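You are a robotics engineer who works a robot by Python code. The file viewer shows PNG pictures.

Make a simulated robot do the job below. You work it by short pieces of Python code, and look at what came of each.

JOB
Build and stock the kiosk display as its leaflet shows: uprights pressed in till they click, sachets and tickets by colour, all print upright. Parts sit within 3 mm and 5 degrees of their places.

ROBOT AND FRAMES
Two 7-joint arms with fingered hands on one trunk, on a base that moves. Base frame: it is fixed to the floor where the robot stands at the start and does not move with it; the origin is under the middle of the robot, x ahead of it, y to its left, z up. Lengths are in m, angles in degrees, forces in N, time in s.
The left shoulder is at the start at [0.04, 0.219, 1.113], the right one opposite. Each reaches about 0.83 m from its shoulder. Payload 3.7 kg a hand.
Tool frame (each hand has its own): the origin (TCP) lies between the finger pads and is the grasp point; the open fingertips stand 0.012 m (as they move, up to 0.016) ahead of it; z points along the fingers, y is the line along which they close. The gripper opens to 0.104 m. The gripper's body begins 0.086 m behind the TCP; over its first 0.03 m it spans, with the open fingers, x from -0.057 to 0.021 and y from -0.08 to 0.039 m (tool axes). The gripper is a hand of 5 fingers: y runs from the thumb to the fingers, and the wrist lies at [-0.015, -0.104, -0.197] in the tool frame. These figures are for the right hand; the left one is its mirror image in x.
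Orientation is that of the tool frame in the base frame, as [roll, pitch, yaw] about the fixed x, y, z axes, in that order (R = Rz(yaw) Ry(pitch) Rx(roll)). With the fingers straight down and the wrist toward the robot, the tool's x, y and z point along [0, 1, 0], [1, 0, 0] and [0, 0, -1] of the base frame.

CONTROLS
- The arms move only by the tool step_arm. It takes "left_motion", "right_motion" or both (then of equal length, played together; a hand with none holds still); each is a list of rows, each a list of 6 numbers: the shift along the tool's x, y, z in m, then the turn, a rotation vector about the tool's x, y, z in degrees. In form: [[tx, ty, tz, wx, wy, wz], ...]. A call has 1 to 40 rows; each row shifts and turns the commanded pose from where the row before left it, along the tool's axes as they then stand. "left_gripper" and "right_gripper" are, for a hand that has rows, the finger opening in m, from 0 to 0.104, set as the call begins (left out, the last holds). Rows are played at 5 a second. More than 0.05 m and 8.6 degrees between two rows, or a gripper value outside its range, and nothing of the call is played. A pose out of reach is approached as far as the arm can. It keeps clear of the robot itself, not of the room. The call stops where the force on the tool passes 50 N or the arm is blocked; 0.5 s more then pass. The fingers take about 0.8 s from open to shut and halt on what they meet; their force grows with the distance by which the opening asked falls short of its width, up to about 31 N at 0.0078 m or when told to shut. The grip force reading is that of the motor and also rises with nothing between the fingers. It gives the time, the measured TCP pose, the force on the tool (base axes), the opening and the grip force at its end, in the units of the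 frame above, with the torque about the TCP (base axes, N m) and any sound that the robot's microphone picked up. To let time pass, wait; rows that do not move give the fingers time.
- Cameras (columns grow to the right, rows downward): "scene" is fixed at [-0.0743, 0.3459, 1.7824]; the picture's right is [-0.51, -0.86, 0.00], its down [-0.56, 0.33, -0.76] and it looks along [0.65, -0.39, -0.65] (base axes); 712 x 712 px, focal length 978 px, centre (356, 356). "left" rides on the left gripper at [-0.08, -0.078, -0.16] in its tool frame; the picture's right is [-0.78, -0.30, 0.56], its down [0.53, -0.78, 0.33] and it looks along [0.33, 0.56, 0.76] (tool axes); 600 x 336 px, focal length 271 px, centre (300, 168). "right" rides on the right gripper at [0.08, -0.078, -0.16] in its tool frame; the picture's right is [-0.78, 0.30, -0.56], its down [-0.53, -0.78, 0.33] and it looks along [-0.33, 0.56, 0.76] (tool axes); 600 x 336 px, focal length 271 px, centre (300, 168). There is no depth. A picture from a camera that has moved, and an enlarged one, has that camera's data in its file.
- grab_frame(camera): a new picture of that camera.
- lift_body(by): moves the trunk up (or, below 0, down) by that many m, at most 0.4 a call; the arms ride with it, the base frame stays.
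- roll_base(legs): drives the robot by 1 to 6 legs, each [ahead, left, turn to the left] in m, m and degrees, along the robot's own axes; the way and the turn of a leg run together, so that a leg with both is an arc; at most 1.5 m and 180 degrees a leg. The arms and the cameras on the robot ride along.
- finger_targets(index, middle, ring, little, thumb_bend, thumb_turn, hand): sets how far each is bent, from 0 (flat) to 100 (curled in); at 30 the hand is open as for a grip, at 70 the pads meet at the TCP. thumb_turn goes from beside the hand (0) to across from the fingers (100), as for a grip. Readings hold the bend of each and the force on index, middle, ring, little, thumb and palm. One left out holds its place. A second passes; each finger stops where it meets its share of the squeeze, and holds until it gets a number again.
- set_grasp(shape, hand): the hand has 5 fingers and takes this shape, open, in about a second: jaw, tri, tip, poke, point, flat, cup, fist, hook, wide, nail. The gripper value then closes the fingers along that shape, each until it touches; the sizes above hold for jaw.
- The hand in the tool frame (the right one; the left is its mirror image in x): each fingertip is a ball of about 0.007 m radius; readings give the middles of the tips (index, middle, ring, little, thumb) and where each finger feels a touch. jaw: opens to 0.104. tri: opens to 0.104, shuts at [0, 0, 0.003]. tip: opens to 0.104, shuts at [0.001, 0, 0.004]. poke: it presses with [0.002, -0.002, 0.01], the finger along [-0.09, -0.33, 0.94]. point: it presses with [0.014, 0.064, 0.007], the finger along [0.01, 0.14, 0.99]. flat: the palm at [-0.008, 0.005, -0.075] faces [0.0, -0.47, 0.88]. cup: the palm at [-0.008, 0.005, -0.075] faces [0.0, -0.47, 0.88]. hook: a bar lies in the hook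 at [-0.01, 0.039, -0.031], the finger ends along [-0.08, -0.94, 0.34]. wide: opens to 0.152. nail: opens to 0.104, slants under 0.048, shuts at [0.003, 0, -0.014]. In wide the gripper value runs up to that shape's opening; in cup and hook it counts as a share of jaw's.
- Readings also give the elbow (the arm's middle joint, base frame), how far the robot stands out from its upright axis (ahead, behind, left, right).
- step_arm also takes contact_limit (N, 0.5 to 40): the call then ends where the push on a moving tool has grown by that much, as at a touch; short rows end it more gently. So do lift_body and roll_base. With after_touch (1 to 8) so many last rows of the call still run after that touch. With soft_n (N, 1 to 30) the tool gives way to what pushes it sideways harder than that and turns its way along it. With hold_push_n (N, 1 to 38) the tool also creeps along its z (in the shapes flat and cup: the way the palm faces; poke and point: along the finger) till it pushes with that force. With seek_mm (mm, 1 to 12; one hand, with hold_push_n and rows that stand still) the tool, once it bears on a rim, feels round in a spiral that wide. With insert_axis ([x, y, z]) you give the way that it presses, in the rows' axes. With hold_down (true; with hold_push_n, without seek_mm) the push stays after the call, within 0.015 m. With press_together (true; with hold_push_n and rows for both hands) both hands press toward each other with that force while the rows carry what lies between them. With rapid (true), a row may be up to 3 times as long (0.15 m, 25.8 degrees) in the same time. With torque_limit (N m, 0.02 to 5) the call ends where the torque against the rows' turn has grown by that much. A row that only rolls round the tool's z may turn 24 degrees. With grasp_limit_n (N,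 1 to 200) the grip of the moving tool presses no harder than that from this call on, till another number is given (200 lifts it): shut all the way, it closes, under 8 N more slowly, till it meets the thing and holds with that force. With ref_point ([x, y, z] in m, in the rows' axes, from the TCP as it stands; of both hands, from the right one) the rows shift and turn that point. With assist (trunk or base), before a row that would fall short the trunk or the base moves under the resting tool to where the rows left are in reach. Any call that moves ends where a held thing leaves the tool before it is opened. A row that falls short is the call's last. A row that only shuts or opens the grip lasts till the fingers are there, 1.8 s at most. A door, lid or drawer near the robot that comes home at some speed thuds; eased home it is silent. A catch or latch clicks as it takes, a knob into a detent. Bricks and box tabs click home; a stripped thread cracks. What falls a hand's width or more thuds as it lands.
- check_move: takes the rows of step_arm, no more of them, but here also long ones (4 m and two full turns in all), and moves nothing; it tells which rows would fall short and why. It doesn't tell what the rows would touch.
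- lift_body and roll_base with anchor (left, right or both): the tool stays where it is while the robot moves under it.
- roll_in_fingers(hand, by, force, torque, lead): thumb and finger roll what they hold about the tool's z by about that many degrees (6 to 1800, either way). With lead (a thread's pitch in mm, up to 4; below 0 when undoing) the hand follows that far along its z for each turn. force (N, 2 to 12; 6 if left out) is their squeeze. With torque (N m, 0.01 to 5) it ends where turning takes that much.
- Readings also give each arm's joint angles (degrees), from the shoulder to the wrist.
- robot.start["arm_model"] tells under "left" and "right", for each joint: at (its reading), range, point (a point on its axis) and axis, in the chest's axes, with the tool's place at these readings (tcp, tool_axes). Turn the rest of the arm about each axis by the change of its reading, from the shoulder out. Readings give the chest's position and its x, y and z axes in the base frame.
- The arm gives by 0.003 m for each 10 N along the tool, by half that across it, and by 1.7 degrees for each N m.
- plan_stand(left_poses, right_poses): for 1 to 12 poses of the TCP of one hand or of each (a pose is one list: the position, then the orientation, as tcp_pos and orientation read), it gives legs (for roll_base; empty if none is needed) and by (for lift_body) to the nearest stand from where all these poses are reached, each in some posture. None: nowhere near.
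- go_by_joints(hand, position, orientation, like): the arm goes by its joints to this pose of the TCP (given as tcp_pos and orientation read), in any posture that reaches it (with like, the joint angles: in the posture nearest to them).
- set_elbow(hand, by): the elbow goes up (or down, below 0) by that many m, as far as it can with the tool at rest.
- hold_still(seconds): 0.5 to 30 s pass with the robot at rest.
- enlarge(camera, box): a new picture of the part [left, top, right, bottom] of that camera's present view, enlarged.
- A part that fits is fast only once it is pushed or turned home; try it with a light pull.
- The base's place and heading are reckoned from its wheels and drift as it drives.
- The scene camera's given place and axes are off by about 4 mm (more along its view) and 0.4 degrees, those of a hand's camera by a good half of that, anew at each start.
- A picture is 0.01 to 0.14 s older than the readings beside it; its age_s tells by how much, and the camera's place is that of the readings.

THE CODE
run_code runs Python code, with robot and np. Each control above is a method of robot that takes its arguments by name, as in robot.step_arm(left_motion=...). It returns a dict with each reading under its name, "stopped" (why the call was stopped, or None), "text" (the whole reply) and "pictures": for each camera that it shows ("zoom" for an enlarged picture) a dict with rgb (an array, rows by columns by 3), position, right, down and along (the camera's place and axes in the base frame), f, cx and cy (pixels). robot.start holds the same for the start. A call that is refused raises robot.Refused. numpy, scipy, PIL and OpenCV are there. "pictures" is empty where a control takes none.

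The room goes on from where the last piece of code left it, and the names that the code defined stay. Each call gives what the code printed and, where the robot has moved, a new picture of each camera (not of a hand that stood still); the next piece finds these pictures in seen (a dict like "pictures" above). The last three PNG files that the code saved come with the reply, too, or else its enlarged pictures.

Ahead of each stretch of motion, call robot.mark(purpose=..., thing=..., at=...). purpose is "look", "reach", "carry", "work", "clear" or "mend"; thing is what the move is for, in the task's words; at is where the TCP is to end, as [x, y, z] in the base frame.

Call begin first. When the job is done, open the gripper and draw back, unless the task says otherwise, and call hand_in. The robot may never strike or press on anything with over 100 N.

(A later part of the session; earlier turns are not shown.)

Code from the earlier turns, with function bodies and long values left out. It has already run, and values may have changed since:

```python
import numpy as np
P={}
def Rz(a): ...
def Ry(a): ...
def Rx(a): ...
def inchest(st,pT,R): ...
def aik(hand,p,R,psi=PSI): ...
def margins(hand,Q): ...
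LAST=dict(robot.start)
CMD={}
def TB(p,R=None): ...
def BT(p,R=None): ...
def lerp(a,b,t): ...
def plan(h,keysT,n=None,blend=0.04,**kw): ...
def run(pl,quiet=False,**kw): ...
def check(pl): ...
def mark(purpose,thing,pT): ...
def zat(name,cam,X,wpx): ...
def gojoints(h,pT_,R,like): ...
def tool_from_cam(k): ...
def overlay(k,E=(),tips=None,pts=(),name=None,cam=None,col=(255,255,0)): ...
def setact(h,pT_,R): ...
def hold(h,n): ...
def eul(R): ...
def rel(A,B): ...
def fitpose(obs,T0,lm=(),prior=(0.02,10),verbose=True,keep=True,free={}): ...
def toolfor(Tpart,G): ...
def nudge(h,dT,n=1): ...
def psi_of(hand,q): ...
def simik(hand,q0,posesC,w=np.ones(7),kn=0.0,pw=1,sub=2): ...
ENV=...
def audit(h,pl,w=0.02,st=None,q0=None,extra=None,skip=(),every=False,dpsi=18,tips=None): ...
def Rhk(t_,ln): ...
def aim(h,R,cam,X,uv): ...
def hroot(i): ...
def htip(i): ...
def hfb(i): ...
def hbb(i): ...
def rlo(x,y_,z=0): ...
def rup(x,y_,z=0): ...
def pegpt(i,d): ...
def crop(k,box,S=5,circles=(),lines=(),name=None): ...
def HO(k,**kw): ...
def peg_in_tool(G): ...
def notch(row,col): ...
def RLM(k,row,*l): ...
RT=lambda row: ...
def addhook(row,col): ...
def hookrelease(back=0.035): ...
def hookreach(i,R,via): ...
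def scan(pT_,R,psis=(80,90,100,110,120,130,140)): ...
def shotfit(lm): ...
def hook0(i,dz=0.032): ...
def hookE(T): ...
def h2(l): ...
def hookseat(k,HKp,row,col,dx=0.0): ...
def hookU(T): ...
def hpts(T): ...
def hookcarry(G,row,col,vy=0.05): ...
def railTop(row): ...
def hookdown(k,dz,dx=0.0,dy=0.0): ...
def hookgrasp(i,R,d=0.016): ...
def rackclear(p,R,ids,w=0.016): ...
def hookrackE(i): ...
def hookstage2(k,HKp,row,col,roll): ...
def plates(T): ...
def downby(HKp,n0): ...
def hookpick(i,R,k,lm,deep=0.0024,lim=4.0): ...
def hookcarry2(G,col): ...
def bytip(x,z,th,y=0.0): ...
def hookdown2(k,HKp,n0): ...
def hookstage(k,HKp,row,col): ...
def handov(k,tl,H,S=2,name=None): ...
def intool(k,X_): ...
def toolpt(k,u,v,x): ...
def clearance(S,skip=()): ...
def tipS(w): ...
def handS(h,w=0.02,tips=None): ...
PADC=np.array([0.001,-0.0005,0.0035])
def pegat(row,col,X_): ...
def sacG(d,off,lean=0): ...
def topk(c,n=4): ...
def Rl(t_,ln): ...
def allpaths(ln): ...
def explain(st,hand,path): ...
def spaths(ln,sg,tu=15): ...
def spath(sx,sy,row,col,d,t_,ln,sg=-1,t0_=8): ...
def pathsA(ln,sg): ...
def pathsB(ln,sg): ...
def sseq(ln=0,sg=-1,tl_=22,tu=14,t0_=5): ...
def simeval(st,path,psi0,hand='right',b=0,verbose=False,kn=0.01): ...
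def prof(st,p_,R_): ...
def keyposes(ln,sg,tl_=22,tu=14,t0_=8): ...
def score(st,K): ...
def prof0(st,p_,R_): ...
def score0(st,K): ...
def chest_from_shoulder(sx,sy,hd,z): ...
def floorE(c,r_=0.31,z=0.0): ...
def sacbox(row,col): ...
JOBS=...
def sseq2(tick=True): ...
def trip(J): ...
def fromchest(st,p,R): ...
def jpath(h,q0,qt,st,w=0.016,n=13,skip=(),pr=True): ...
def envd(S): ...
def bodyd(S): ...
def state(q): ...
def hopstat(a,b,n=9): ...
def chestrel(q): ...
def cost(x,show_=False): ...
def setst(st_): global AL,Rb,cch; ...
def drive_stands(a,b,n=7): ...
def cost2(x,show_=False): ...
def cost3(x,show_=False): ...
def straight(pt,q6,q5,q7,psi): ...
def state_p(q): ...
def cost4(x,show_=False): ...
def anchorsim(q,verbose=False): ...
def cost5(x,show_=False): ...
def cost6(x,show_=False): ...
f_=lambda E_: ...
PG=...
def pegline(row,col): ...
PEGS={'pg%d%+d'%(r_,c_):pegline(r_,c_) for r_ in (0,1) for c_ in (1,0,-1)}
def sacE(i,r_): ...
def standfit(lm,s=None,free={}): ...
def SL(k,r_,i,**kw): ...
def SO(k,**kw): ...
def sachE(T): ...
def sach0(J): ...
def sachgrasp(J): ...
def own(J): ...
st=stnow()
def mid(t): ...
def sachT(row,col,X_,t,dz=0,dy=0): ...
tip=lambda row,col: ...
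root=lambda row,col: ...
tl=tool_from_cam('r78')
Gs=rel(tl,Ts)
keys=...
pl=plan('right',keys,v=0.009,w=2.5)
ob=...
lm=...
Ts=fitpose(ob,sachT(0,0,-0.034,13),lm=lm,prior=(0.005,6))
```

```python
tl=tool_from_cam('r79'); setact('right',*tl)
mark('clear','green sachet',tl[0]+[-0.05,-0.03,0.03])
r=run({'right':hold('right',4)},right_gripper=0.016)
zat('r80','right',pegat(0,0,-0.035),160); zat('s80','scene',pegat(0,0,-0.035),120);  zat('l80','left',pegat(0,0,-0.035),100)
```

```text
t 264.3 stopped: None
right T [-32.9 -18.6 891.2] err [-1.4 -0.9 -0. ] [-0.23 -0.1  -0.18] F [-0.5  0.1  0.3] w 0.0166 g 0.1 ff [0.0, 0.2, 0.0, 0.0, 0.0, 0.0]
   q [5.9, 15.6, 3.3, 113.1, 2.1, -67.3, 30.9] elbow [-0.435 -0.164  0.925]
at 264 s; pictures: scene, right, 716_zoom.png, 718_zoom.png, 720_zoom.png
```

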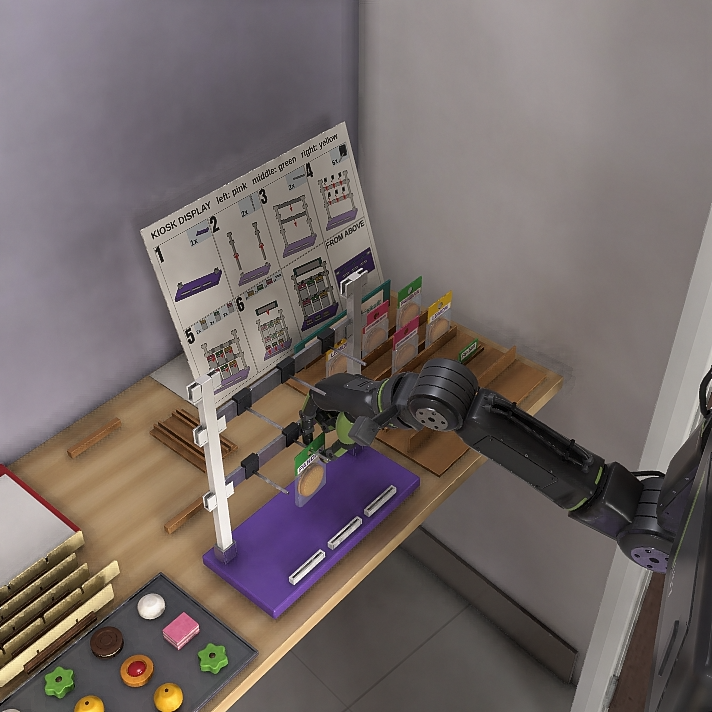

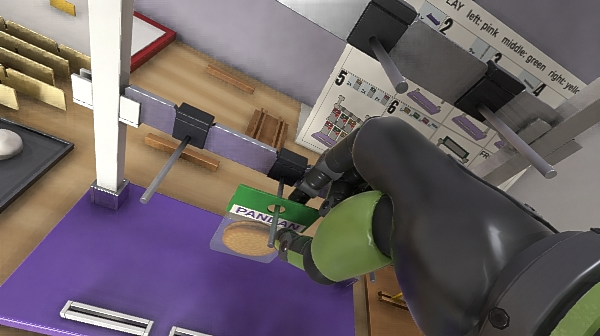

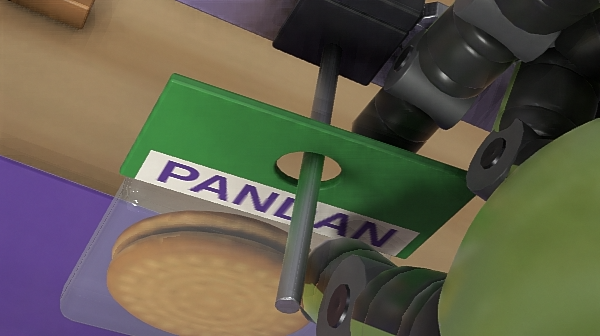

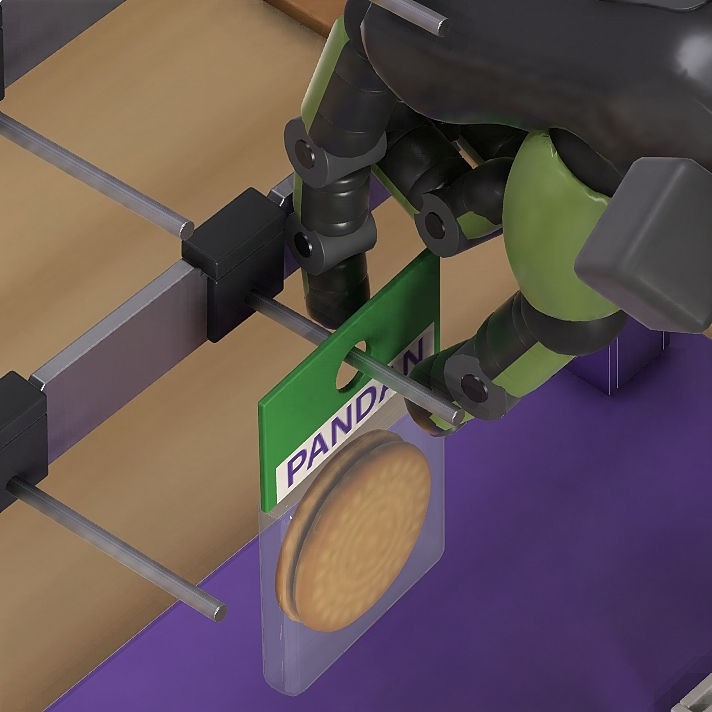

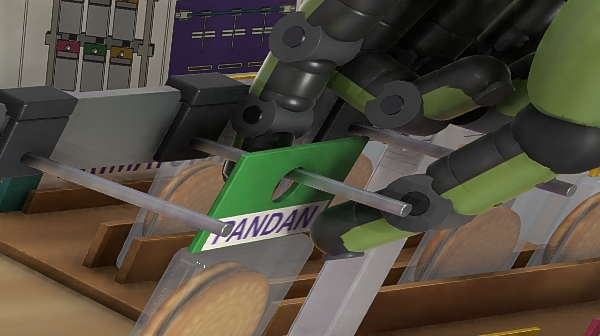

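```python
ob=SO('r80',TL=(171,79),BL=(120,175),lTL=(150,151),lBL=(134,179),H=(309,171),lTR=(420,233),lBR=(402,259))+SO('s80',TL=(264,404),TR=(439,251),BL=(267,511),H=(351,367),lTL=(277,467),lTR=(433,323),lBL=(277,503))+SO('l80',TL=(249,155),TR=(368,138),BL=(194,254),H=(288,186),lTL=(219,220),lTR=(331,200))
lm=[('r80',tip(0,0),287,305),('s80',tip(0,0),459,418),('l80',tip(0,0),405,210),('l80',tip(0,1),228,230),('s80',tip(0,1),221,613),('r80',root(0,0),331,49),('s80',root(0,0),252,296),('l80',root(0,0),197,143),('s80',root(0,1),13,484),('l80',root(0,1),27,159)]
Ts=fitpose(ob,sachT(0,0,-0.035,0),lm=lm,prior=(0.005,8))
print('hole - peg line',(Ts[0]-pegat(0,0,Ts[0][0]))*1000)
import time
time.sleep(1.0)
zat('s81','scene',pegat(0,0,-0.035),120)
d=np.abs(P['s81']['rgb'].astype(int)-P['s80']['rgb'].astype(int)).max(2); print((d>40).sum())
overlay('s81',sachE(Ts)+[pegline(0,0)])
```

```text
fit p [-33.2  -1.4 896.6] eul [ 0.14 -1.66  4.2 ] rms 1.8 sd [0.2  0.2  0.27] [0.24 0.39 0.21] {}
    ('r80', '-1,-lw,-cd', 402, 259) [-6.7 -0.4]
    ('s80', '-1,-cw,cu', 439, 251) [ 2.3 -6.4]
hole - peg line [ 0.     -0.8476 -3.7986]
0
at 264 s; pictures: ov_s81.png
```

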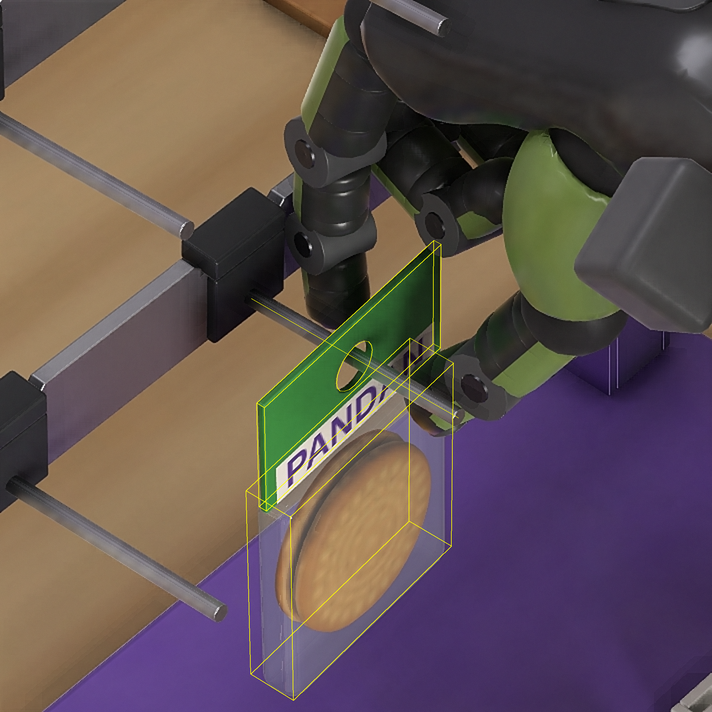

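```python
tl=tool_from_cam('r80'); setact('right',*tl); FT=np.array(LAST['right_fingertips']); print(FT)
ix=tl[0]+tl[1]@FT[0]; th=tl[0]+tl[1]@FT[4]; print('index',ix*1000,'thumb',th*1000, 'in card',Ts[1].T@(ix-Ts[0])*1000,Ts[1].T@(th-Ts[0])*1000)
def hang(row,col,T=None):
    a,b=sacbox(row,col); ENV['sc%d%+d'%(row,col)]=a; ENV['sb%d%+d'%(row,col)]=b
print(sacbox(0,0)); hang(0,0)
tgt=np.array([-0.0252,-0.0235,0.9005]); dd=tgt-ix; print(dd*1000)
keys=[(tl[0]+dd+[0.004,0,0],tl[1],0.003),(tl[0]+dd,tl[1])]
pl=plan('right',keys,v=0.007); print(len(pl)); audit('right',pl,w=0.016,dpsi=2)
overlay('r80',sachE(Ts),tips=FT)
```

```text
[[ 0.0006  0.0154  0.0052]
 [-0.0079 -0.0042 -0.0464]
 [-0.0253 -0.0068 -0.0548]
 [-0.0369 -0.0073 -0.0616]
 [ 0.     -0.0161  0.0037]]
index [-15.0317 -17.7648 888.9678] thumb [-45.7141 -15.7388 881.943 ] in card [ 16.7051 -17.7118  -8.0335] [-13.9372 -13.461  -14.1849]
(([-37, np.float64(-29.5), np.float64(878.5)], [-33, np.float64(28.5), np.float64(910.5)]), ([-41, np.float64(-28.5), np.float64(820.0)], [-29, np.float64(27.5), np.float64(878.5)]))
[-10.1683  -5.7352  11.5322]
5
audit: joint margin (28, 4) end q [  4  17   4 115   3 -69  31] psi 15 {'hand/sb0+0': (0, 0), 'hand/sc0+0': (0, 4), 'hand/railLo': (3, 0), 'hand/pg1-1': (3, 3), 'hand/hk0+0': (4, 0), 'hand/pg0+0': (7, 0)}
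at 264 s; pictures: ov_r80.png
```

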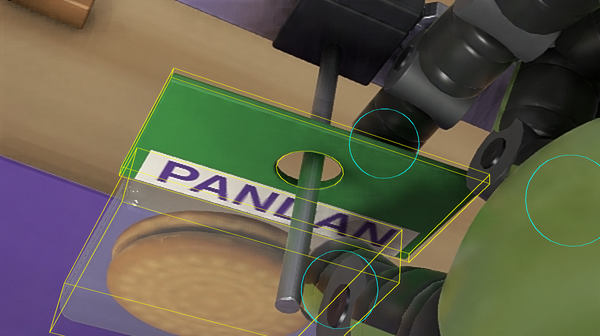

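```python
def at_tip(pt,R,f=0): return (np.array(pt)-R@FT[f],R)
R2=Ry(-5)@tl[1]
keys=[(tl[0]+[-0.004,-0.001,0.002],tl[1],0.002),at_tip(tgt+[0.0038,0.001,0],R2)]
pl=plan('right',keys,v=0.007,w=2.5); print(len(pl)); audit('right',pl,w=0.016,dpsi=2)
mark('clear','green sachet',keys[-1][0])
r=run({'right':pl+pl[-1:]*2})
zat('r82','right',pegat(0,0,-0.035),160); zat('s82','scene',pegat(0,0,-0.035),120);  zat('l82','left',pegat(0,0,-0.035),100)
```

```text
5
audit: joint margin (28, 4) end q [  2  16   3 115   0 -62  32] psi 14 {'hand/sb0+0': (0, 0), 'hand/sc0+0': (2, 0), 'hand/railLo': (4, 0), 'hand/hk0+0': (4, 0), 'hand/pg0+0': (7, 0), 'hand/pg1-1': (9, 4)}
t 265.9 stopped: None
right T [-38.6 -23.1 903.1] err [-1.  -0.4  3.3] [-0.28  0.05 -0.04] F [-0.5  0.3  0. ] w 0.0166 g 0.1 ff [0.0, 0.1, 0.1, 0.1, 0.0, 0.1]
   q [2.3, 15.4, 4.1, 116.7, 0.1, -63.0, 31.3] elbow [-0.451 -0.168  0.918]
at 266 s; pictures: scene, right, 726_zoom.png, 728_zoom.png, 730_zoom.png
```

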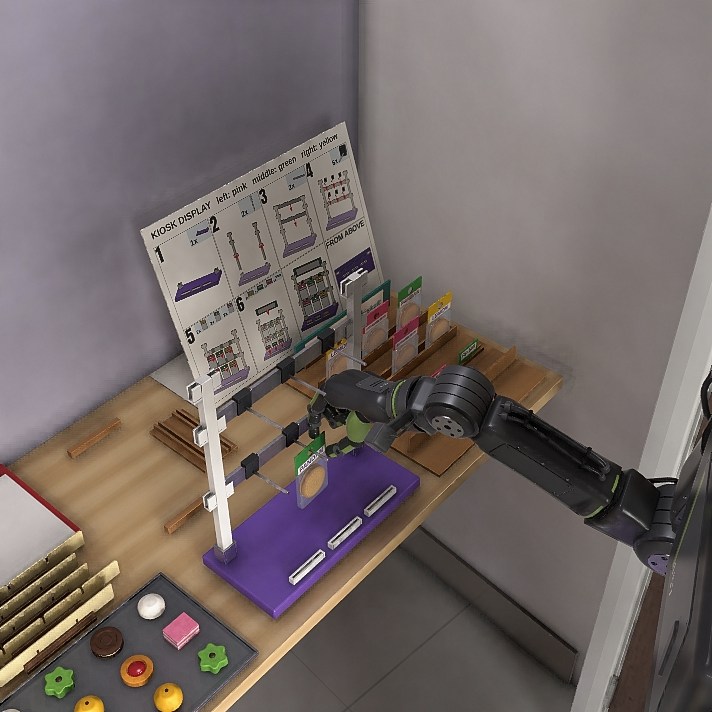

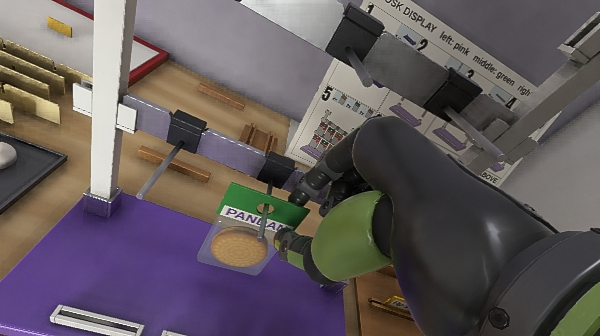

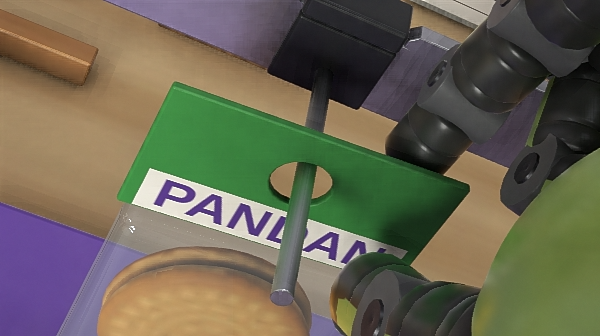

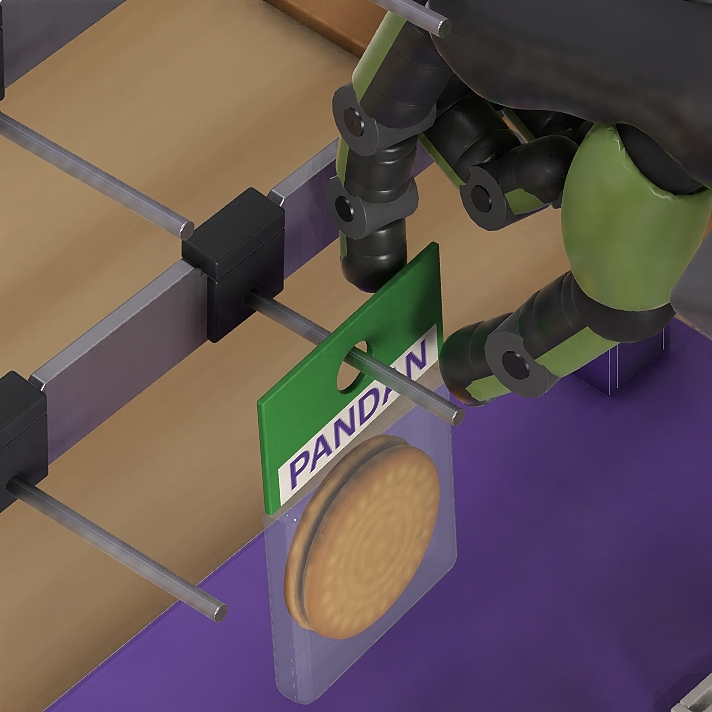

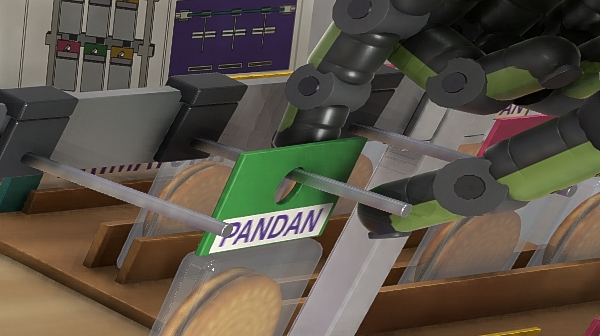

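```python
ob=SO('r82',TL=(173,88),BL=(118,199),lTL=(150,169),lBL=(133,203),H=(301,183),TR=(469,190),lTR=(407,251))+SO('s82',TL=(263,403),TR=(438,246),BL=(270,514),H=(351,367),lTL=(279,469),lTR=(436,324),lBL=(281,506))+SO('l82',TL=(248,154),TR=(366,138),BL=(199,256),H=(289,187),lTL=(222,222),lTR=(334,202),lBR=(318,236))
lm=[('r82',tip(0,0),281,298),('s82',tip(0,0),459,418),('l82',tip(0,0),405,210),('l82',tip(0,1),228,230),('s82',tip(0,1),221,613),('r82',root(0,0),323,74),('s82',root(0,0),252,296),('l82',root(0,0),197,143),('s82',root(0,1),13,484),('l82',root(0,1),27,159)]
Ts=fitpose(ob,sachT(0,0,-0.035,0),lm=lm,prior=(0.005,8))
print('hole - peg line',(Ts[0]-pegat(0,0,Ts[0][0]))*1000)
tl=tool_from_cam('r82'); FT=np.array(LAST['right_fingertips'])
ix=tl[0]+tl[1]@FT[0]; th=tl[0]+tl[1]@FT[4]; print('index',ix*1000,'thumb',th*1000, 'in card',Ts[1].T@(ix-Ts[0])*1000,Ts[1].T@(th-Ts[0])*1000)
for k in ('r82','s82','l82'): crop(k,(0,0,600 if k[0]!='s' else 712,336 if k[0]!='s' else 712),1,circles=[(ix,0.007,(0,255,255)),(th,0.007,(0,255,255))],lines=sachE(Ts))
```

```text
fit p [-33.4  -1.3 896.5] eul [0.72 2.42 4.24] rms 1.3 sd [0.2  0.2  0.26] [0.23 0.41 0.22] {}
hole - peg line [ 0.     -0.8172 -3.9118]
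index [-22.0599 -22.4206 902.2906] thumb [-52.0376 -20.4671 892.679 ] in card [  9.4859 -21.7935   6.5101] [-19.833  -17.7639  -4.3999]
at 266 s; pictures: c_r82.png, c_s82.png, c_l82.png
```

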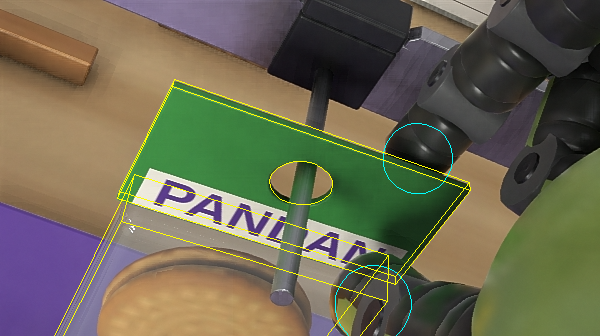

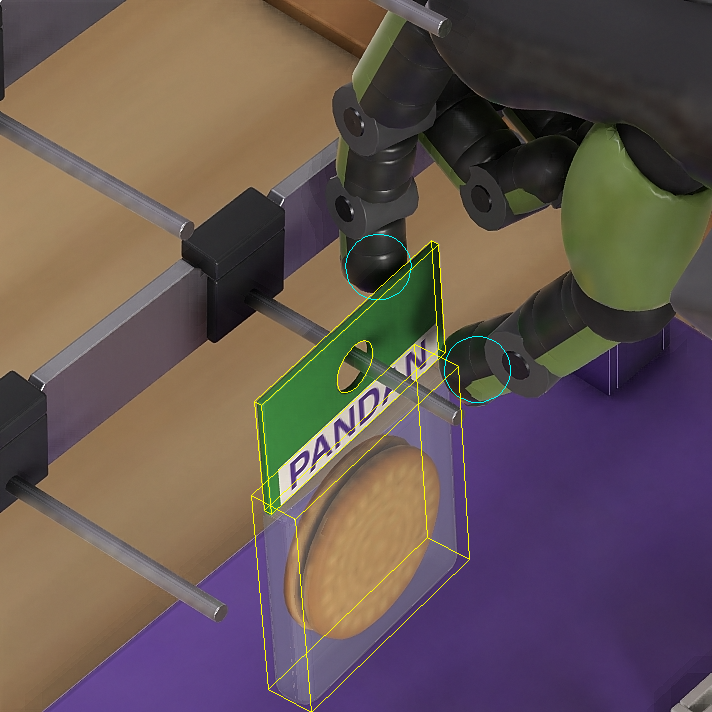

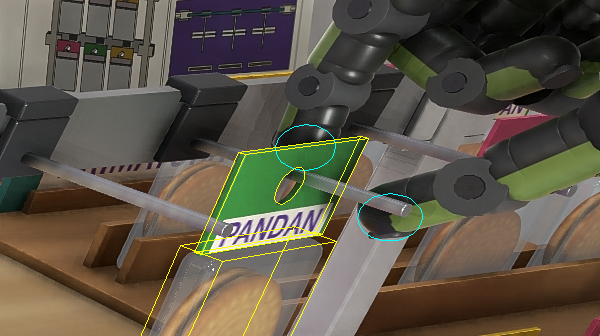

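```python
mark('work','green sachet',BT(*CMD['right'])[0]+[-0.0036,0,0])
pl=nudge('right',[-0.0036,0,0],3)
r=run({'right':pl+pl[-1:]})
zat('r83','right',pegat(0,0,-0.035),160); zat('s83','scene',pegat(0,0,-0.035),120);  zat('l83','left',pegat(0,0,-0.035),100)
```

```text
t 266.8 stopped: None
right T [-41.8 -22.3 903.3] err [-0.6  0.3  3.5] [-0.28  0.05 -0.04] F [-0.  -0.1  0. ] w 0.0166 g 0.2 ff [0.1, 0.0, 0.0, 0.0, 0.0, 0.1]
   q [1.8, 15.4, 4.2, 117.3, 0.0, -63.2, 31.4] elbow [-0.456 -0.168  0.92 ]
at 267 s; pictures: scene, right, 734_zoom.png, 736_zoom.png, 738_zoom.png
```

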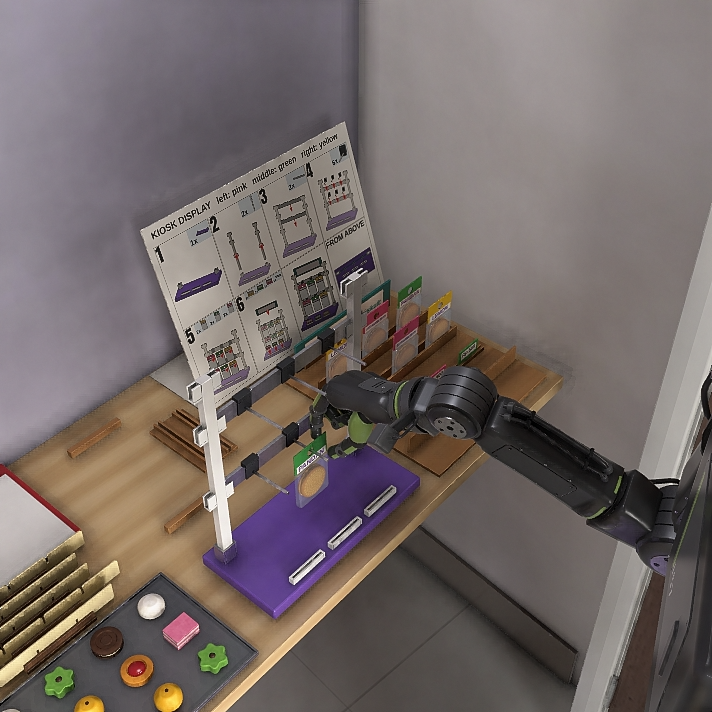

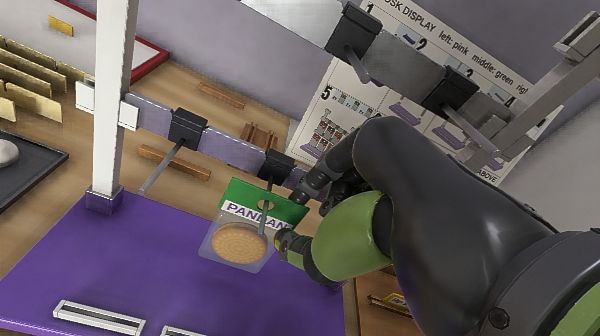

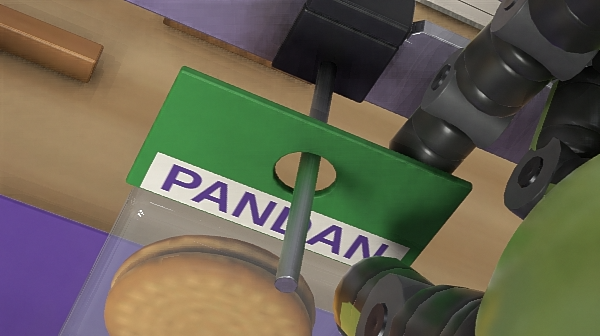

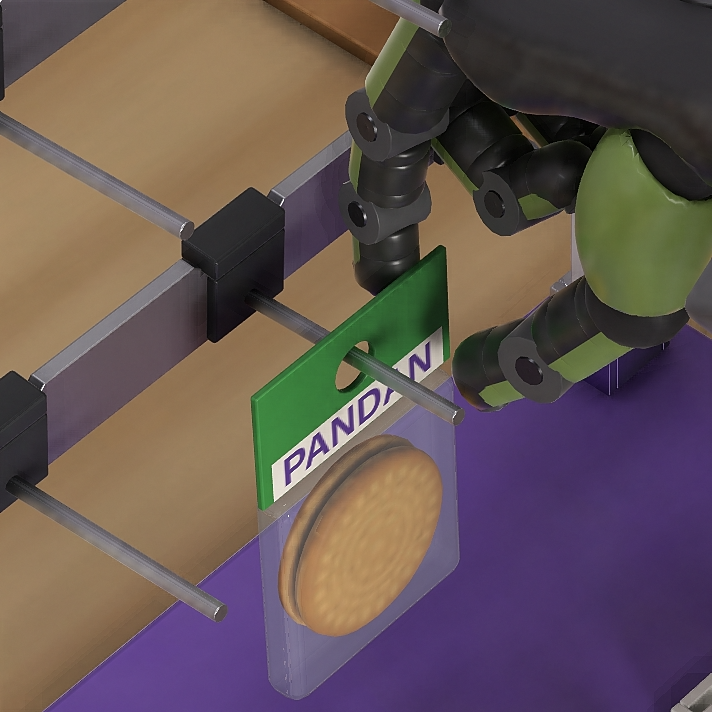

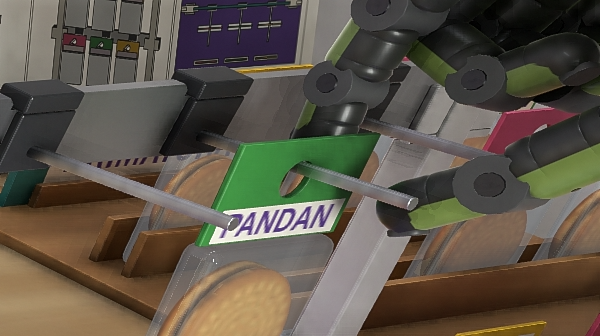

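```python
ob=SO('r83',TL=(182,72),BL=(127,182),lTL=(159,152),lBL=(141,187),H=(305,174),TR=(471,190),lTR=(409,249))+SO('s83',TL=(257,399),TR=(446,250),BL=(262,509),H=(352,367),lTL=(272,465),lTR=(442,327),lBL=(273,502))+SO('l83',TL=(245,146),TR=(378,135),BL=(198,246),H=(294,180),lTL=(222,213),lTR=(344,198),lBR=(328,230))
lm=[('r83',tip(0,0),286,285),('s83',tip(0,0),459,418),('l83',tip(0,0),413,204),('l83',tip(0,1),233,224),('s83',tip(0,1),221,613),('r83',root(0,0),327,66),('s83',root(0,0),252,296),('l83',root(0,0),203,137),('s83',root(0,1),13,484),('l83',root(0,1),34,153)]
Ts=fitpose(ob,sachT(0,0,-0.035,0),lm=lm,prior=(0.005,8))
tl=tool_from_cam('r83'); FT=np.array(LAST['right_fingertips']); setact('right',*tl)
ix=tl[0]+tl[1]@FT[0]; print('index',ix*1000,'in card',Ts[1].T@(ix-Ts[0])*1000)
HUNG={(0,0):Ts}
ENV['sc0+0']=([-35,-31,877],[-32,28.6,909.3]); ENV['sb0+0']=([-41,-29.5,817],[-29,27,877])
R3=Ry(-6)@tl[1]
J=JOBS[1]; g,Rg=sachgrasp(J)
keys=[at_tip(ix+[0.003,-0.002,0.003],tl[1])+(0.002,),at_tip(ix+[0.001,-0.008,0.018],R3)+(0.004,),at_tip(ix+[-0.02,-0.012,0.020],R3)+(0.01,),([-0.095,-0.06,0.925],R3,0.03),([-0.10,-0.16,0.92],R3,0.04),([-0.05,-0.235,0.915],Rl(15,9))]
pl=plan('right',keys,slow_start=0.05); print(len(pl)); qe=audit('right',pl,w=0.016,dpsi=4,every=True)
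for ps in (-5,0,5,10,15):
    qt=aik('right',*inchest(st,g+[0,0,0.034],Rg),np.radians([ps]))[0][0,0]
    hs=hopstat(qe,qt)
    print(ps,qt.astype(int),round(margins('right',qt)),jpath('right',qe,qt,st,pr=False),{k:round(v*1000) for k,v in hs.items() if k!='P'}, simeval(st,trip(J),ps))
```

```text
fit p [-33.1  -1.6 896.2] eul [0.74 1.97 0.5 ] rms 1.2 sd [0.2  0.2  0.26] [0.24 0.42 0.22] {}
index [-25.0276 -22.9899 902.1683] in card [  7.7113 -21.381    6.5435]
11
0 [-0.039 -0.025  0.904] [  2  16   4 116   0 -63  31] 14 28
1 [-0.039 -0.029  0.913] [  0  16   5 118   0 -59  31] 14 26
2 [-0.054 -0.034  0.919] [ -3  15   5 121  -1 -57  32] 15 22
3 [-0.08  -0.049  0.923] [ -8  16   8 127   0 -57  32] 16 17
4 [-0.095 -0.078  0.924] [-14  19  13 129   5 -55  32] 20 14
5 [-0.098 -0.111  0.922] [-18  23  18 129  11 -52  32] 25 15
6 [-0.097 -0.144  0.921] [-22  27  23 127  18 -48  31] 30 17
7 [-0.087 -0.176  0.919] [-24  34  26 122  26 -47  29] 36 21
8 [-0.07  -0.205  0.917] [-24  42  28 116  35 -47  27] 42 28
9 [-0.056 -0.227  0.916] [-23  48  28 110  43 -47  23] 47 34
10 [-0.05  -0.235  0.915] [-23  50  27 107  46 -47  22] 48 36
audit: joint margin (14, 4) end q [-23  50  27 107  46 -47  22] psi 48 {'arm/door': (-78, 10), 'hand/pg1-1': (-4, 2), 'hand/sc0+0': (1, 0), 'hand/pg0+0': (12, 0), 'hand/railLo': (13, 0), 'hand/sb0+0': (14, 0)}
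-5 [ 43  33  22  44  26 -62 -19] 43 (-75, 'door') {'len': 257, 'dev': 85, 'sink': 5, 'env': -75, 'body': 207} (1.17, 18, 130, 109)
0 [ 42  34  18  44  30 -61 -17] 43 (-75, 'door') {'len': 242, 'dev': 75, 'sink': 5, 'env': -75, 'body': 211} (1.17, 18, 122, 133)
5 [ 42  36  14  44  33 -60 -15] 43 (-75, 'door') {'len': 228, 'dev': 65, 'sink': 5, 'env': -75, 'body': 216} (1.17, 18, 110, 157)
10 [ 41  38  10  44  37 -59 -13] 43 (-75, 'door') {'len': 215, 'dev': 56, 'sink': 7, 'env': -75, 'body': 221} (0.89, 18, 95, 182)
15 [ 41  40   5  44  41 -58 -11] 43 (-75, 'door') {'len': 205, 'dev': 47, 'sink': 9, 'env': -75, 'body': 226} (0.34, 18, 74, 206)
at 267 s; pictures: none, as the robot has not moved
```

```python
print(PG if 'PG' in globals() else None)
S=handS('right',0.016); Sw=np.c_[tl[0]+S[:,:3]@tl[1].T,S[:,3]]
a,b=pegline(1,-1); 
d=[np.linalg.norm(s[:3]-b)-s[3]-0.002 for s in Sw]
for i in np.argsort(d)[:4]: print(i,S[i].round(3),Sw[i].round(3),round(d[i]*1000))
```

```text
{(1, -1): ((-5, -71.4, 1008.1), (-65, -69.9, 1014.1)), (1, 0): ((-5, 0.6, 1008.3), (-65, 1.2, 1014.8)), (1, 1): ((-5, 73.0, 1008.0), (-65, 73.0, 1012.7)), (0, -1): ((-5, -72.9, 898.0), (-65, -72.3, 902.7)), (0, 0): ((-5, -0.7, 898.1), (-65, -0.3, 902.9)), (0, 1): ((-5, 70.9, 898.1), (-65, 71.3, 903.0))}
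59 [-0.017  0.008 -0.097  0.018] [-0.069 -0.058  0.99   0.018] 7
64 [-0.039  0.008 -0.097  0.018] [-0.069 -0.079  0.986  0.018] 10
60 [-0.017 -0.007 -0.106  0.019] [-0.085 -0.058  0.994  0.019] 11
65 [-0.038 -0.007 -0.106  0.019] [-0.086 -0.078  0.99   0.019] 13
at 267 s; pictures: none, as the robot has not moved
```

```python
from scipy.optimize import minimize
def clr_fast(S,names):
    out=[]
    for n in names:
        if n in PEGS:
            a_,b_=PEGS[n]; u=b_-a_; t=np.clip((S[:,:3]-a_)@u/(u@u),0,1); out.append((np.linalg.norm(S[:,:3]-a_-t[:,None]*u,axis=1)-S[:,3]-0.002).min())
        else:
            lo,hi=np.array(ENV[n])/1000; q=np.maximum(lo-S[:,:3],S[:,:3]-hi); out.append((np.linalg.norm(np.maximum(0,q),axis=1)+np.minimum(q.max(1),0)-S[:,3]).min())
    return np.array(out)
def exitpath(T0,w,x0,Xend=-0.1,want=0.008,nkey=3,lam=1.0,seed=0,pr=True):
    """x0: per key (dx,dy,dz mm of the index tip, tilt, lean, yaw deg)"""
    HS=handS('right',w); f0=np.array([0.0006,w/2+0.0074,0.005]); i0=T0[0]+T0[1]@f0
    S0=np.c_[T0[0]+HS[:,:3]@T0[1].T,HS[:,3]]; c0=clearance(S0); names=[k for k,v in c0.items() if v<0.05]; c0=clr_fast(S0,names); x0=np.array(x0,float)
    def keys(x):
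        K=[]
        for v in x.reshape(-1,6):
            R=Rz(v[5])@Ry(-v[3])@Rx(v[4])@T0[1]; K.append((i0+v[:3]/1000-R@f0,R))
        return K
    def prof(x):
        K=[T0]+keys(x); out=[]; s=0
        for a,b in zip(K[:-1],K[1:]):
            L=np.linalg.norm((b[0]+b[1]@f0)-(a[0]+a[1]@f0))
            for t in np.linspace(0,1,6)[1:]:
                T=lerp(a,b,t); out.append((s+L*t,clr_fast(np.c_[T[0]+HS[:,:3]@T[1].T,HS[:,3]],names)))
            s+=L
        return out
    def cost(x):
        c=0
        for s,cl in prof(x): c+=(np.maximum(0,np.minimum(want,c0+0.5*s)-cl)**2).sum()*1e6
        X=np.vstack([np.zeros(6),x.reshape(-1,6)]); D=np.diff(X,axis=0)
        return c+lam*(0.002*(D[:,:3]**2).sum()+0.01*(D[:,3:]**2).sum())/3+max(0,keys(x)[-1][0][0]-Xend)**2*1e6
    r=minimize(cost,x0.ravel(),method='L-BFGS-B',options=dict(maxiter=60,eps=0.05))
    if pr:
        print(r.x.reshape(-1,6).round(1)); pf=np.array([p[1] for p in prof(r.x)]); print({n:(round(c0[j]*1000),round(pf[2:,j].min()*1000,1)) for j,n in enumerate(names) if pf[:,j].min()<0.012})
    return keys(r.x)
K=exitpath(tl,0.016,[[3,-3,6,5,0,0],[0,-8,18,12,0,0],[-25,-10,20,14,0,0],[-62,-15,20,14,0,0]])
for k in K: print(k[0].round(4),eul(k[1]))
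```

```text
[[  4.5  -0.   10.6  10.3   0.1  -5.3]
 [ -2.    0.9  25.5  17.7   1.8  -6.3]
 [-25.8  -9.7  27.8  15.4   0.3  -0.9]
 [-61.1 -14.9  20.1  14.1   0.   -0.1]]
{'sc0+0': (-1, np.float64(1.9)), 'pg0+0': (11, np.float64(7.9)), 'pg1-1': (7, np.float64(7.8))}
[-0.0363 -0.0217  0.9093] [148.93 -11.57  85.63]
[-0.0421 -0.0205  0.9221] [141.3  -12.98  86.65]
[-0.0663 -0.0326  0.9251] [143.74 -11.62  91.05]
[-0.1017 -0.038   0.9177] [145.07 -11.38  91.56]
at 267 s; pictures: none, as the robot has not moved
```

```python
def exkeys(T0,w,X,bl=0.003):
    f0=np.array([0.0006,w/2+0.0074,0.005]); i0=T0[0]+T0[1]@f0; K=[]
    for v in X:
        v=list(v)+[0]*(6-len(v)); R=Rz(v[5])@Ry(-v[3])@Rx(v[4])@T0[1]; K.append((i0+np.array(v[:3])/1000-R@f0,R,bl))
    return K
EX=exkeys(tl,0.016,[[4,-1,9,10],[0,-2,21,17],[-22,-6,24,16]])
res=[]
for YA in (-0.05,-0.09,-0.13):
  for XA in (-0.10,-0.125):
    A=(np.array([XA,YA,0.925]),Rl(30,9))
    pl=plan('right',EX+[(np.array([XA+0.01,-0.04,0.922]),A[1],0.03),A],slow_start=0.06)
    qe=simik('right',LAST['right_joint angles'],[inchest(st,*BT(*p)) for p in pl],kn=0.03,pw=3)[-1]
    for B,nm in (((g+[0,0,0.034],Rg),'pre'),((g+[0,-0.01,0.06],Rg),'pre+'),((np.array([0.04,-0.26,0.91]),Rl(8,9)),'x40'),((np.array([-0.02,-0.25,0.91]),Rl(12,9)),'x-20'),((np.array([-0.06,-0.24,0.91]),Rl(15,9)),'x-60')):
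        for ps in (-10,0,8):
            qt=aik('right',*inchest(st,*B),np.radians([ps]))[0][0,0]
            res.append((jpath('right',qe,qt,st,pr=False),XA,YA,round(psi_of('right',qe)),round(margins('right',qe)),nm,ps,round(margins('right',qt))))
for nm in ('pre','pre+','x40','x-20','x-60'):
    for r_ in sorted([r_ for r_ in res if r_[5]==nm],key=lambda r_:-r_[0][0])[:4]: print(r_)
```

```text
((-3, 'c20'), -0.125, -0.09, 28, 10, 'pre', -10, 43)
((-4, 'upR'), -0.1, -0.09, 27, 14, 'pre', -10, 43)
((-6, 'door'), -0.1, -0.13, 34, 15, 'pre', -10, 43)
((-6, 'door'), -0.1, -0.13, 34, 15, 'pre', 0, 43)
((0, 'upR'), -0.125, -0.09, 28, 10, 'pre+', -10, 45)
((-3, 'upR'), -0.1, -0.09, 27, 14, 'pre+', -10, 45)
((-6, 'door'), -0.1, -0.13, 34, 15, 'pre+', -10, 45)
((-6, 'door'), -0.1, -0.13, 34, 15, 'pre+', 0, 45)
((24, 'door'), -0.125, -0.09, 28, 10, 'x40', -10, 38)
((24, 'door'), -0.125, -0.09, 28, 10, 'x40', 0, 41)
((23, 'upR'), -0.125, -0.09, 28, 10, 'x40', 8, 44)
((17, 'upR'), -0.1, -0.09, 27, 14, 'x40', -10, 38)
((25, 'door'), -0.1, -0.09, 27, 14, 'x-20', -10, 36)
((25, 'door'), -0.1, -0.09, 27, 14, 'x-20', 0, 40)
((25, 'door'), -0.1, -0.09, 27, 14, 'x-20', 8, 44)
((24, 'door'), -0.125, -0.09, 28, 10, 'x-20', -10, 36)
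((25, 'pg0-1'), -0.125, -0.05, 20, 9, 'x-60', -10, 35)
((25, 'door'), -0.1, -0.09, 27, 14, 'x-60', -10, 35)
((25, 'door'), -0.1, -0.09, 27, 14, 'x-60', 0, 35)
((25, 'door'), -0.1, -0.09, 27, 14, 'x-60', 8, 35)
at 267 s; pictures: none, as the robot has not moved
```

```python
A=(np.array([-0.106,-0.078,0.925]),Rl(30,9))
pl=plan('right',EX+[(np.array([-0.095,-0.04,0.922]),Rl(33,10),0.03),A],slow_start=0.07,w=5); print(len(pl))
qe=audit('right',pl,w=0.016,dpsi=3,every=True)
if check({'right':pl}):
    mark('clear','green sachet',A[0])
    r=run({'right':pl}); q0=np.array(LAST['right_joint angles']); print(psi_of('right',q0))
    zat('s84','scene',pegat(0,0,-0.035),120)
    for B,nm in (((np.array([0.04,-0.265,0.91]),Rl(8,9)),'x40'),((np.array([0.01,-0.26,0.91]),Rl(10,9)),'x10'),((np.array([-0.02,-0.25,0.91]),Rl(12,9)),'x-20')):
        for ps in (-10,-5,0,8):
            qt=aik('right',*inchest(st,*B),np.radians([ps]))[0][0,0]; hs=hopstat(q0,qt)
            print(nm,ps,qt.astype(int),round(margins('right',qt)),jpath('right',q0,qt,st,pr=False),{k:round(v*1000) for k,v in hs.items() if k!='P'})
```

```text
9
0 [-0.04  -0.023  0.903] [  1  15   4 116   0 -60  31] 14 27
1 [-0.039 -0.024  0.905] [  0  14   4 117  -3 -55  32] 14 27
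2 [-0.037 -0.024  0.908] [ -3  13   4 117  -6 -48  33] 13 27
3 [-0.039 -0.025  0.915] [ -5  12   5 117  -9 -42  34] 12 26
4 [-0.05  -0.027  0.919] [ -7  11   5 119 -10 -41  34] 11 24
5 [-0.07  -0.032  0.921] [-11  12   5 123  -9 -43  34] 14 20
6 [-0.094 -0.045  0.922] [-15  18   6 128  -3 -46  33] 20 15
7 [-0.103 -0.069  0.924] [-18  22  10 130   1 -48  33] 25 13
8 [-0.106 -0.078  0.925] [-19  23  11 131   3 -48  33] 26 13
audit: joint margin (13, 7) end q [-19  23  11 131   3 -48  33] psi 26 {'hand/sc0+0': (-1, 0), 'hand/pg1-1': (5, 3), 'hand/pg0+0': (11, 0), 'hand/railLo': (13, 2), 'hand/sb0+0': (13, 0), 'hand/hk0+0': (14, 2)}
{'right': 9} every row is in reach
t 269.3 stopped: None
right T [-107.   -78.2  926. ] err [-1.  -0.2  1. ] [ 0.06 -0.58  0.35] F [ 0.   0.4 -0.3] w 0.0166 g 0.0 ff [0.1, 0.1, 0.0, 0.0, 0.0, 0.0]
   q [-20.2, 23.9, 11.3, 131.7, 2.4, -48.2, 34.4] elbow [-0.544 -0.249  0.945]
26.769026886140573
x40 -10 [ 24  26  39  80  27 -76 -19] 38 (16, 'upR') {'len': 245, 'dev': 13, 'sink': 6, 'env': 16, 'body': 130}
x40 -5 [ 22  28  36  80  30 -75 -16] 40 (15, 'upR') {'len': 244, 'dev': 14, 'sink': 9, 'env': 16, 'body': 130}
x40 0 [ 20  30  34  80  33 -73 -13] 41 (11, 'upR') {'len': 244, 'dev': 19, 'sink': 13, 'env': 16, 'body': 130}
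x40 8 [ 17  35  29  80  37 -70  -9] 45 (7, 'upR') {'len': 247, 'dev': 26, 'sink': 19, 'env': 9, 'body': 130}
x10 -10 [ 19  22  43  89  28 -78 -19] 36 (23, 'upR') {'len': 220, 'dev': 7, 'sink': 2, 'env': 16, 'body': 130}
x10 -5 [ 16  25  40  89  31 -76 -16] 38 (21, 'upR') {'len': 219, 'dev': 9, 'sink': 5, 'env': 16, 'body': 130}
x10 0 [ 14  27  38  89  34 -74 -13] 40 (19, 'upR') {'len': 220, 'dev': 14, 'sink': 8, 'env': 16, 'body': 130}
x10 8 [ 10  32  33  89  38 -71  -8] 44 (20, 'upR') {'len': 222, 'dev': 20, 'sink': 14, 'env': 16, 'body': 130}
x-20 -10 [ 13  18  45  98  30 -79 -19] 36 (29, 'door') {'len': 194, 'dev': 7, 'sink': 0, 'env': 16, 'body': 123}
x-20 -5 [ 11  21  43  98  32 -77 -15] 38 (29, 'door') {'len': 194, 'dev': 7, 'sink': 1, 'env': 16, 'body': 130}
x-20 0 [  8  23  41  98  35 -75 -12] 40 (27, 'pg0-1') {'len': 195, 'dev': 10, 'sink': 4, 'env': 16, 'body': 130}
x-20 8 [  4  28  37  98  38 -71  -7] 44 (25, 'pg0-1') {'len': 197, 'dev': 15, 'sink': 9, 'env': 16, 'body': 130}
at 269 s; pictures: scene, right, 743_zoom.png
```

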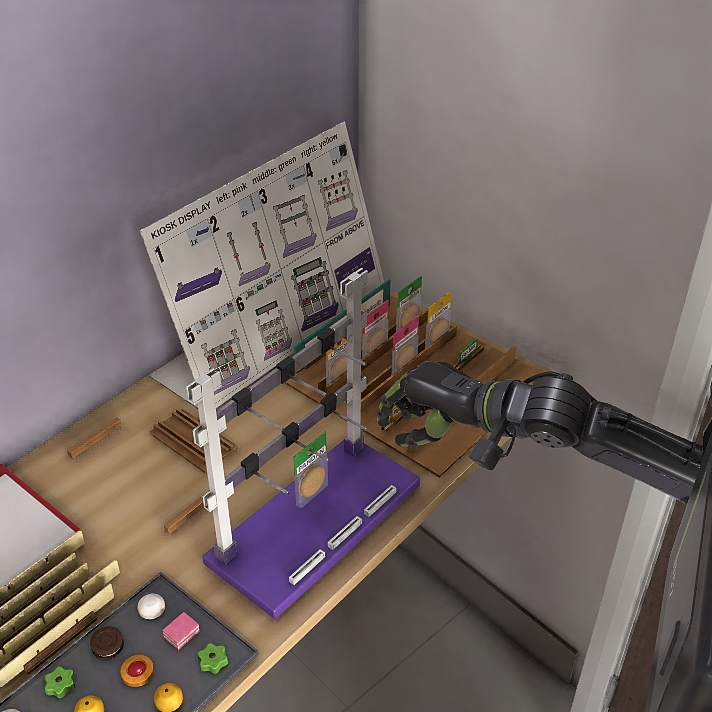

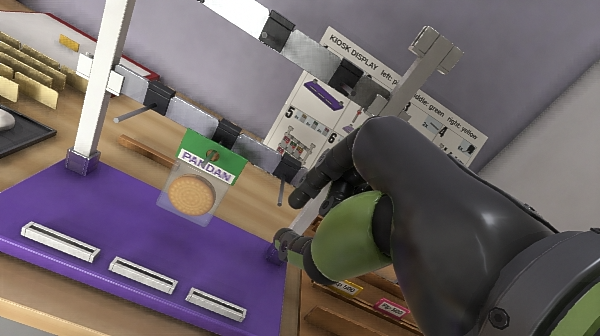

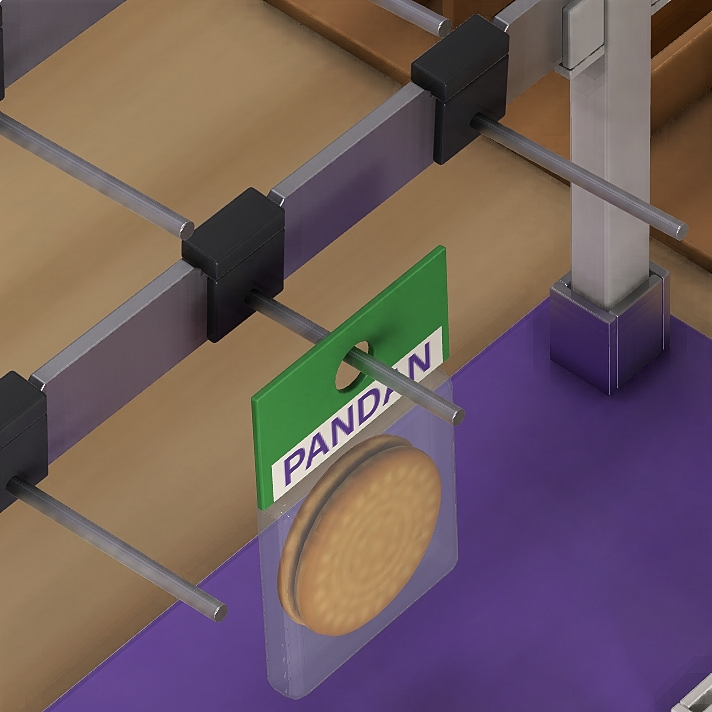

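```python
zat('r84a','right',[-0.092,0.072,0.79],110); zat('r84b','right',[-0.092,0.0,0.79],110); zat('r84c','right',[-0.092,-0.072,0.79],110)
B=(np.array([0.0,-0.258,0.91]),Rl(10,9)); qB=aik('right',*inchest(st,*B),np.radians([-4]))[0][0,0]
print(jpath('right',q0,qB,st))
sv=CMD['right']; CMD['right']=TB(*B)
pl=plan('right',[(g+[-0.025,-0.004,0.05],Rl(4,9),0.04),(g+[0,0,0.034],Rg)]); audit('right',pl,w=0.016,q0=qB,dpsi=3,every=True); CMD['right']=sv
```

```text
[-0.106 -0.078  0.928] ('pg0-1', 31) ('door', 29)
   [-0.089 -0.101  0.922] ('pg0-1', 27) ('door', 33)
   [-0.074 -0.124  0.917] ('pg1-1', 39) ('door', 37)
   [-0.06  -0.145  0.914] ('upR', 31) ('door', 41)
   [-0.048 -0.166  0.911] ('upR', 23) ('door', 45)
   [-0.039 -0.185  0.909] ('upR', 31) ('door', 49)
   [-0.03  -0.202  0.907] ('upR', 40) ('door', 53)
   [-0.023 -0.218  0.906] ('upR', 53) ('door', 57)
   [-0.017 -0.23   0.906] ('upR', 66) ('door', 61)
   [-0.012 -0.241  0.906] ('c11', 76) ('door', 64)
   [-0.008 -0.249  0.906] ('c11', 70) ('door', 66)
   [-0.004 -0.254  0.908] ('c11', 65) ('door', 63)
   [ 0.    -0.257  0.91 ] ('c11', 63) ('door', 62)
(23, 'upR')
0 [ 0.011 -0.257  0.908] [ 16  25  39  88  31 -76 -15] -4 38
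1 [ 0.037 -0.256  0.903] [ 21  27  36  81  30 -74 -15] -4 40
2 [ 0.065 -0.254  0.898] [ 27  29  32  71  28 -72 -16] -4 43
3 [ 0.093 -0.252  0.891] [ 34  31  28  60  26 -69 -17] -5 46
4 [ 0.113 -0.249  0.882] [ 41  32  25  49  25 -65 -19] -6 47
5 [ 0.12  -0.248  0.877] [ 43  32  24  44  25 -63 -20] -7 42
audit: joint margin (38, 0) end q [ 43  32  24  44  25 -63 -20] psi -7 {'hand/c20': (9, 5), 'hand/upR': (27, 4), 'hand/c21': (33, 5), 'hand/b20': (36, 5), 'hand/c11': (37, 3), 'hand/b21': (51, 5)}
at 269 s; pictures: 746_zoom.png, 748_zoom.png, 750_zoom.png
```

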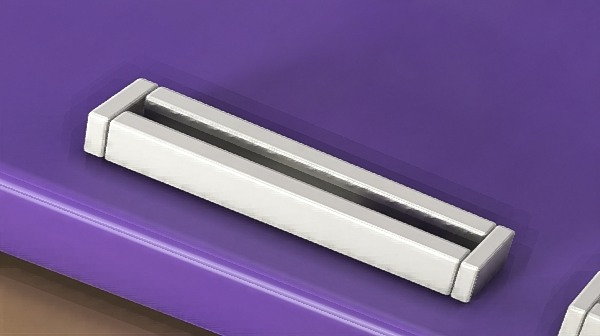

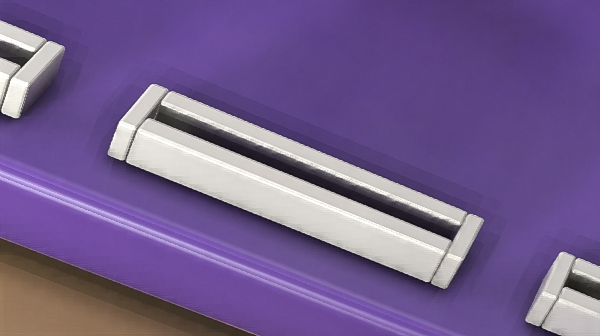

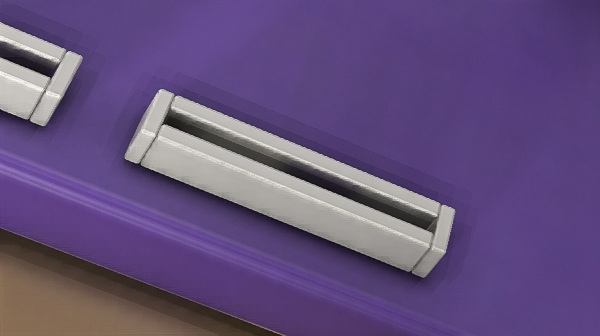

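```python
qB=aik('right',*inchest(st,*B),np.radians([-2]))[0][0,0]; print(jpath('right',q0,qB,st,pr=False))
g1=g+[0.0006,-0.001,-0.001]
mark('reach','yellow sachet',g1)
gojoints('right',*B,qB); print(psi_of('right',LAST['right_joint angles']))
pl=plan('right',[(g1+[-0.03,-0.004,0.052],Rl(4,9),0.03),(g1+[0,0,0.04],Rg,0.012),(g1,Rg)],slow_end=0.05); print(len(pl))
audit('right',pl,w=0.016,dpsi=3,every=True)
check({'right':pl})
```

```text
(23, 'upR')
t 271.1 stopped: None
right T [   0.5 -260.   910.2] err [ 0.5 -2.   0.2] [-0.26  0.01  0.09] F [-0.4 -0.7  0.2] w 0.0166 g 0.0 ff [0.0, 0.1, 0.0, 0.0, 0.1, 0.0]
   q [12.7, 27.0, 39.5, 92.6, 34.4, -76.0, -13.3] elbow [-0.387 -0.22   0.956]
-0.43884626602360044
8
0 [ 0.013 -0.257  0.908] [ 15  27  37  88  33 -75 -13] 0 40
1 [ 0.042 -0.256  0.903] [ 21  30  33  79  31 -73 -13] -1 42
2 [ 0.074 -0.254  0.897] [ 29  31  28  68  30 -70 -14] -1 44
3 [ 0.105 -0.251  0.888] [ 38  33  24  53  28 -66 -16] -3 48
4 [ 0.121 -0.249  0.869] [ 43  33  21  42  27 -61 -19] -4 40
5 [ 0.121 -0.249  0.853] [ 44  33  22  39  28 -58 -21] -4 37
6 [ 0.121 -0.249  0.844] [ 44  33  22  37  28 -56 -22] -5 35
7 [ 0.121 -0.249  0.842] [ 44  33  22  36  28 -56 -22] -5 35
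audit: joint margin (35, 6) end q [ 44  33  22  36  28 -56 -22] psi -5 {'hand/b20': (3, 7), 'hand/c20': (5, 5), 'hand/c21': (9, 7), 'hand/upR': (27, 3), 'hand/c11': (29, 7), 'hand/b21': (32, 7)}
{'right': 8} every row is in reach
at 271 s; pictures: scene, right
```

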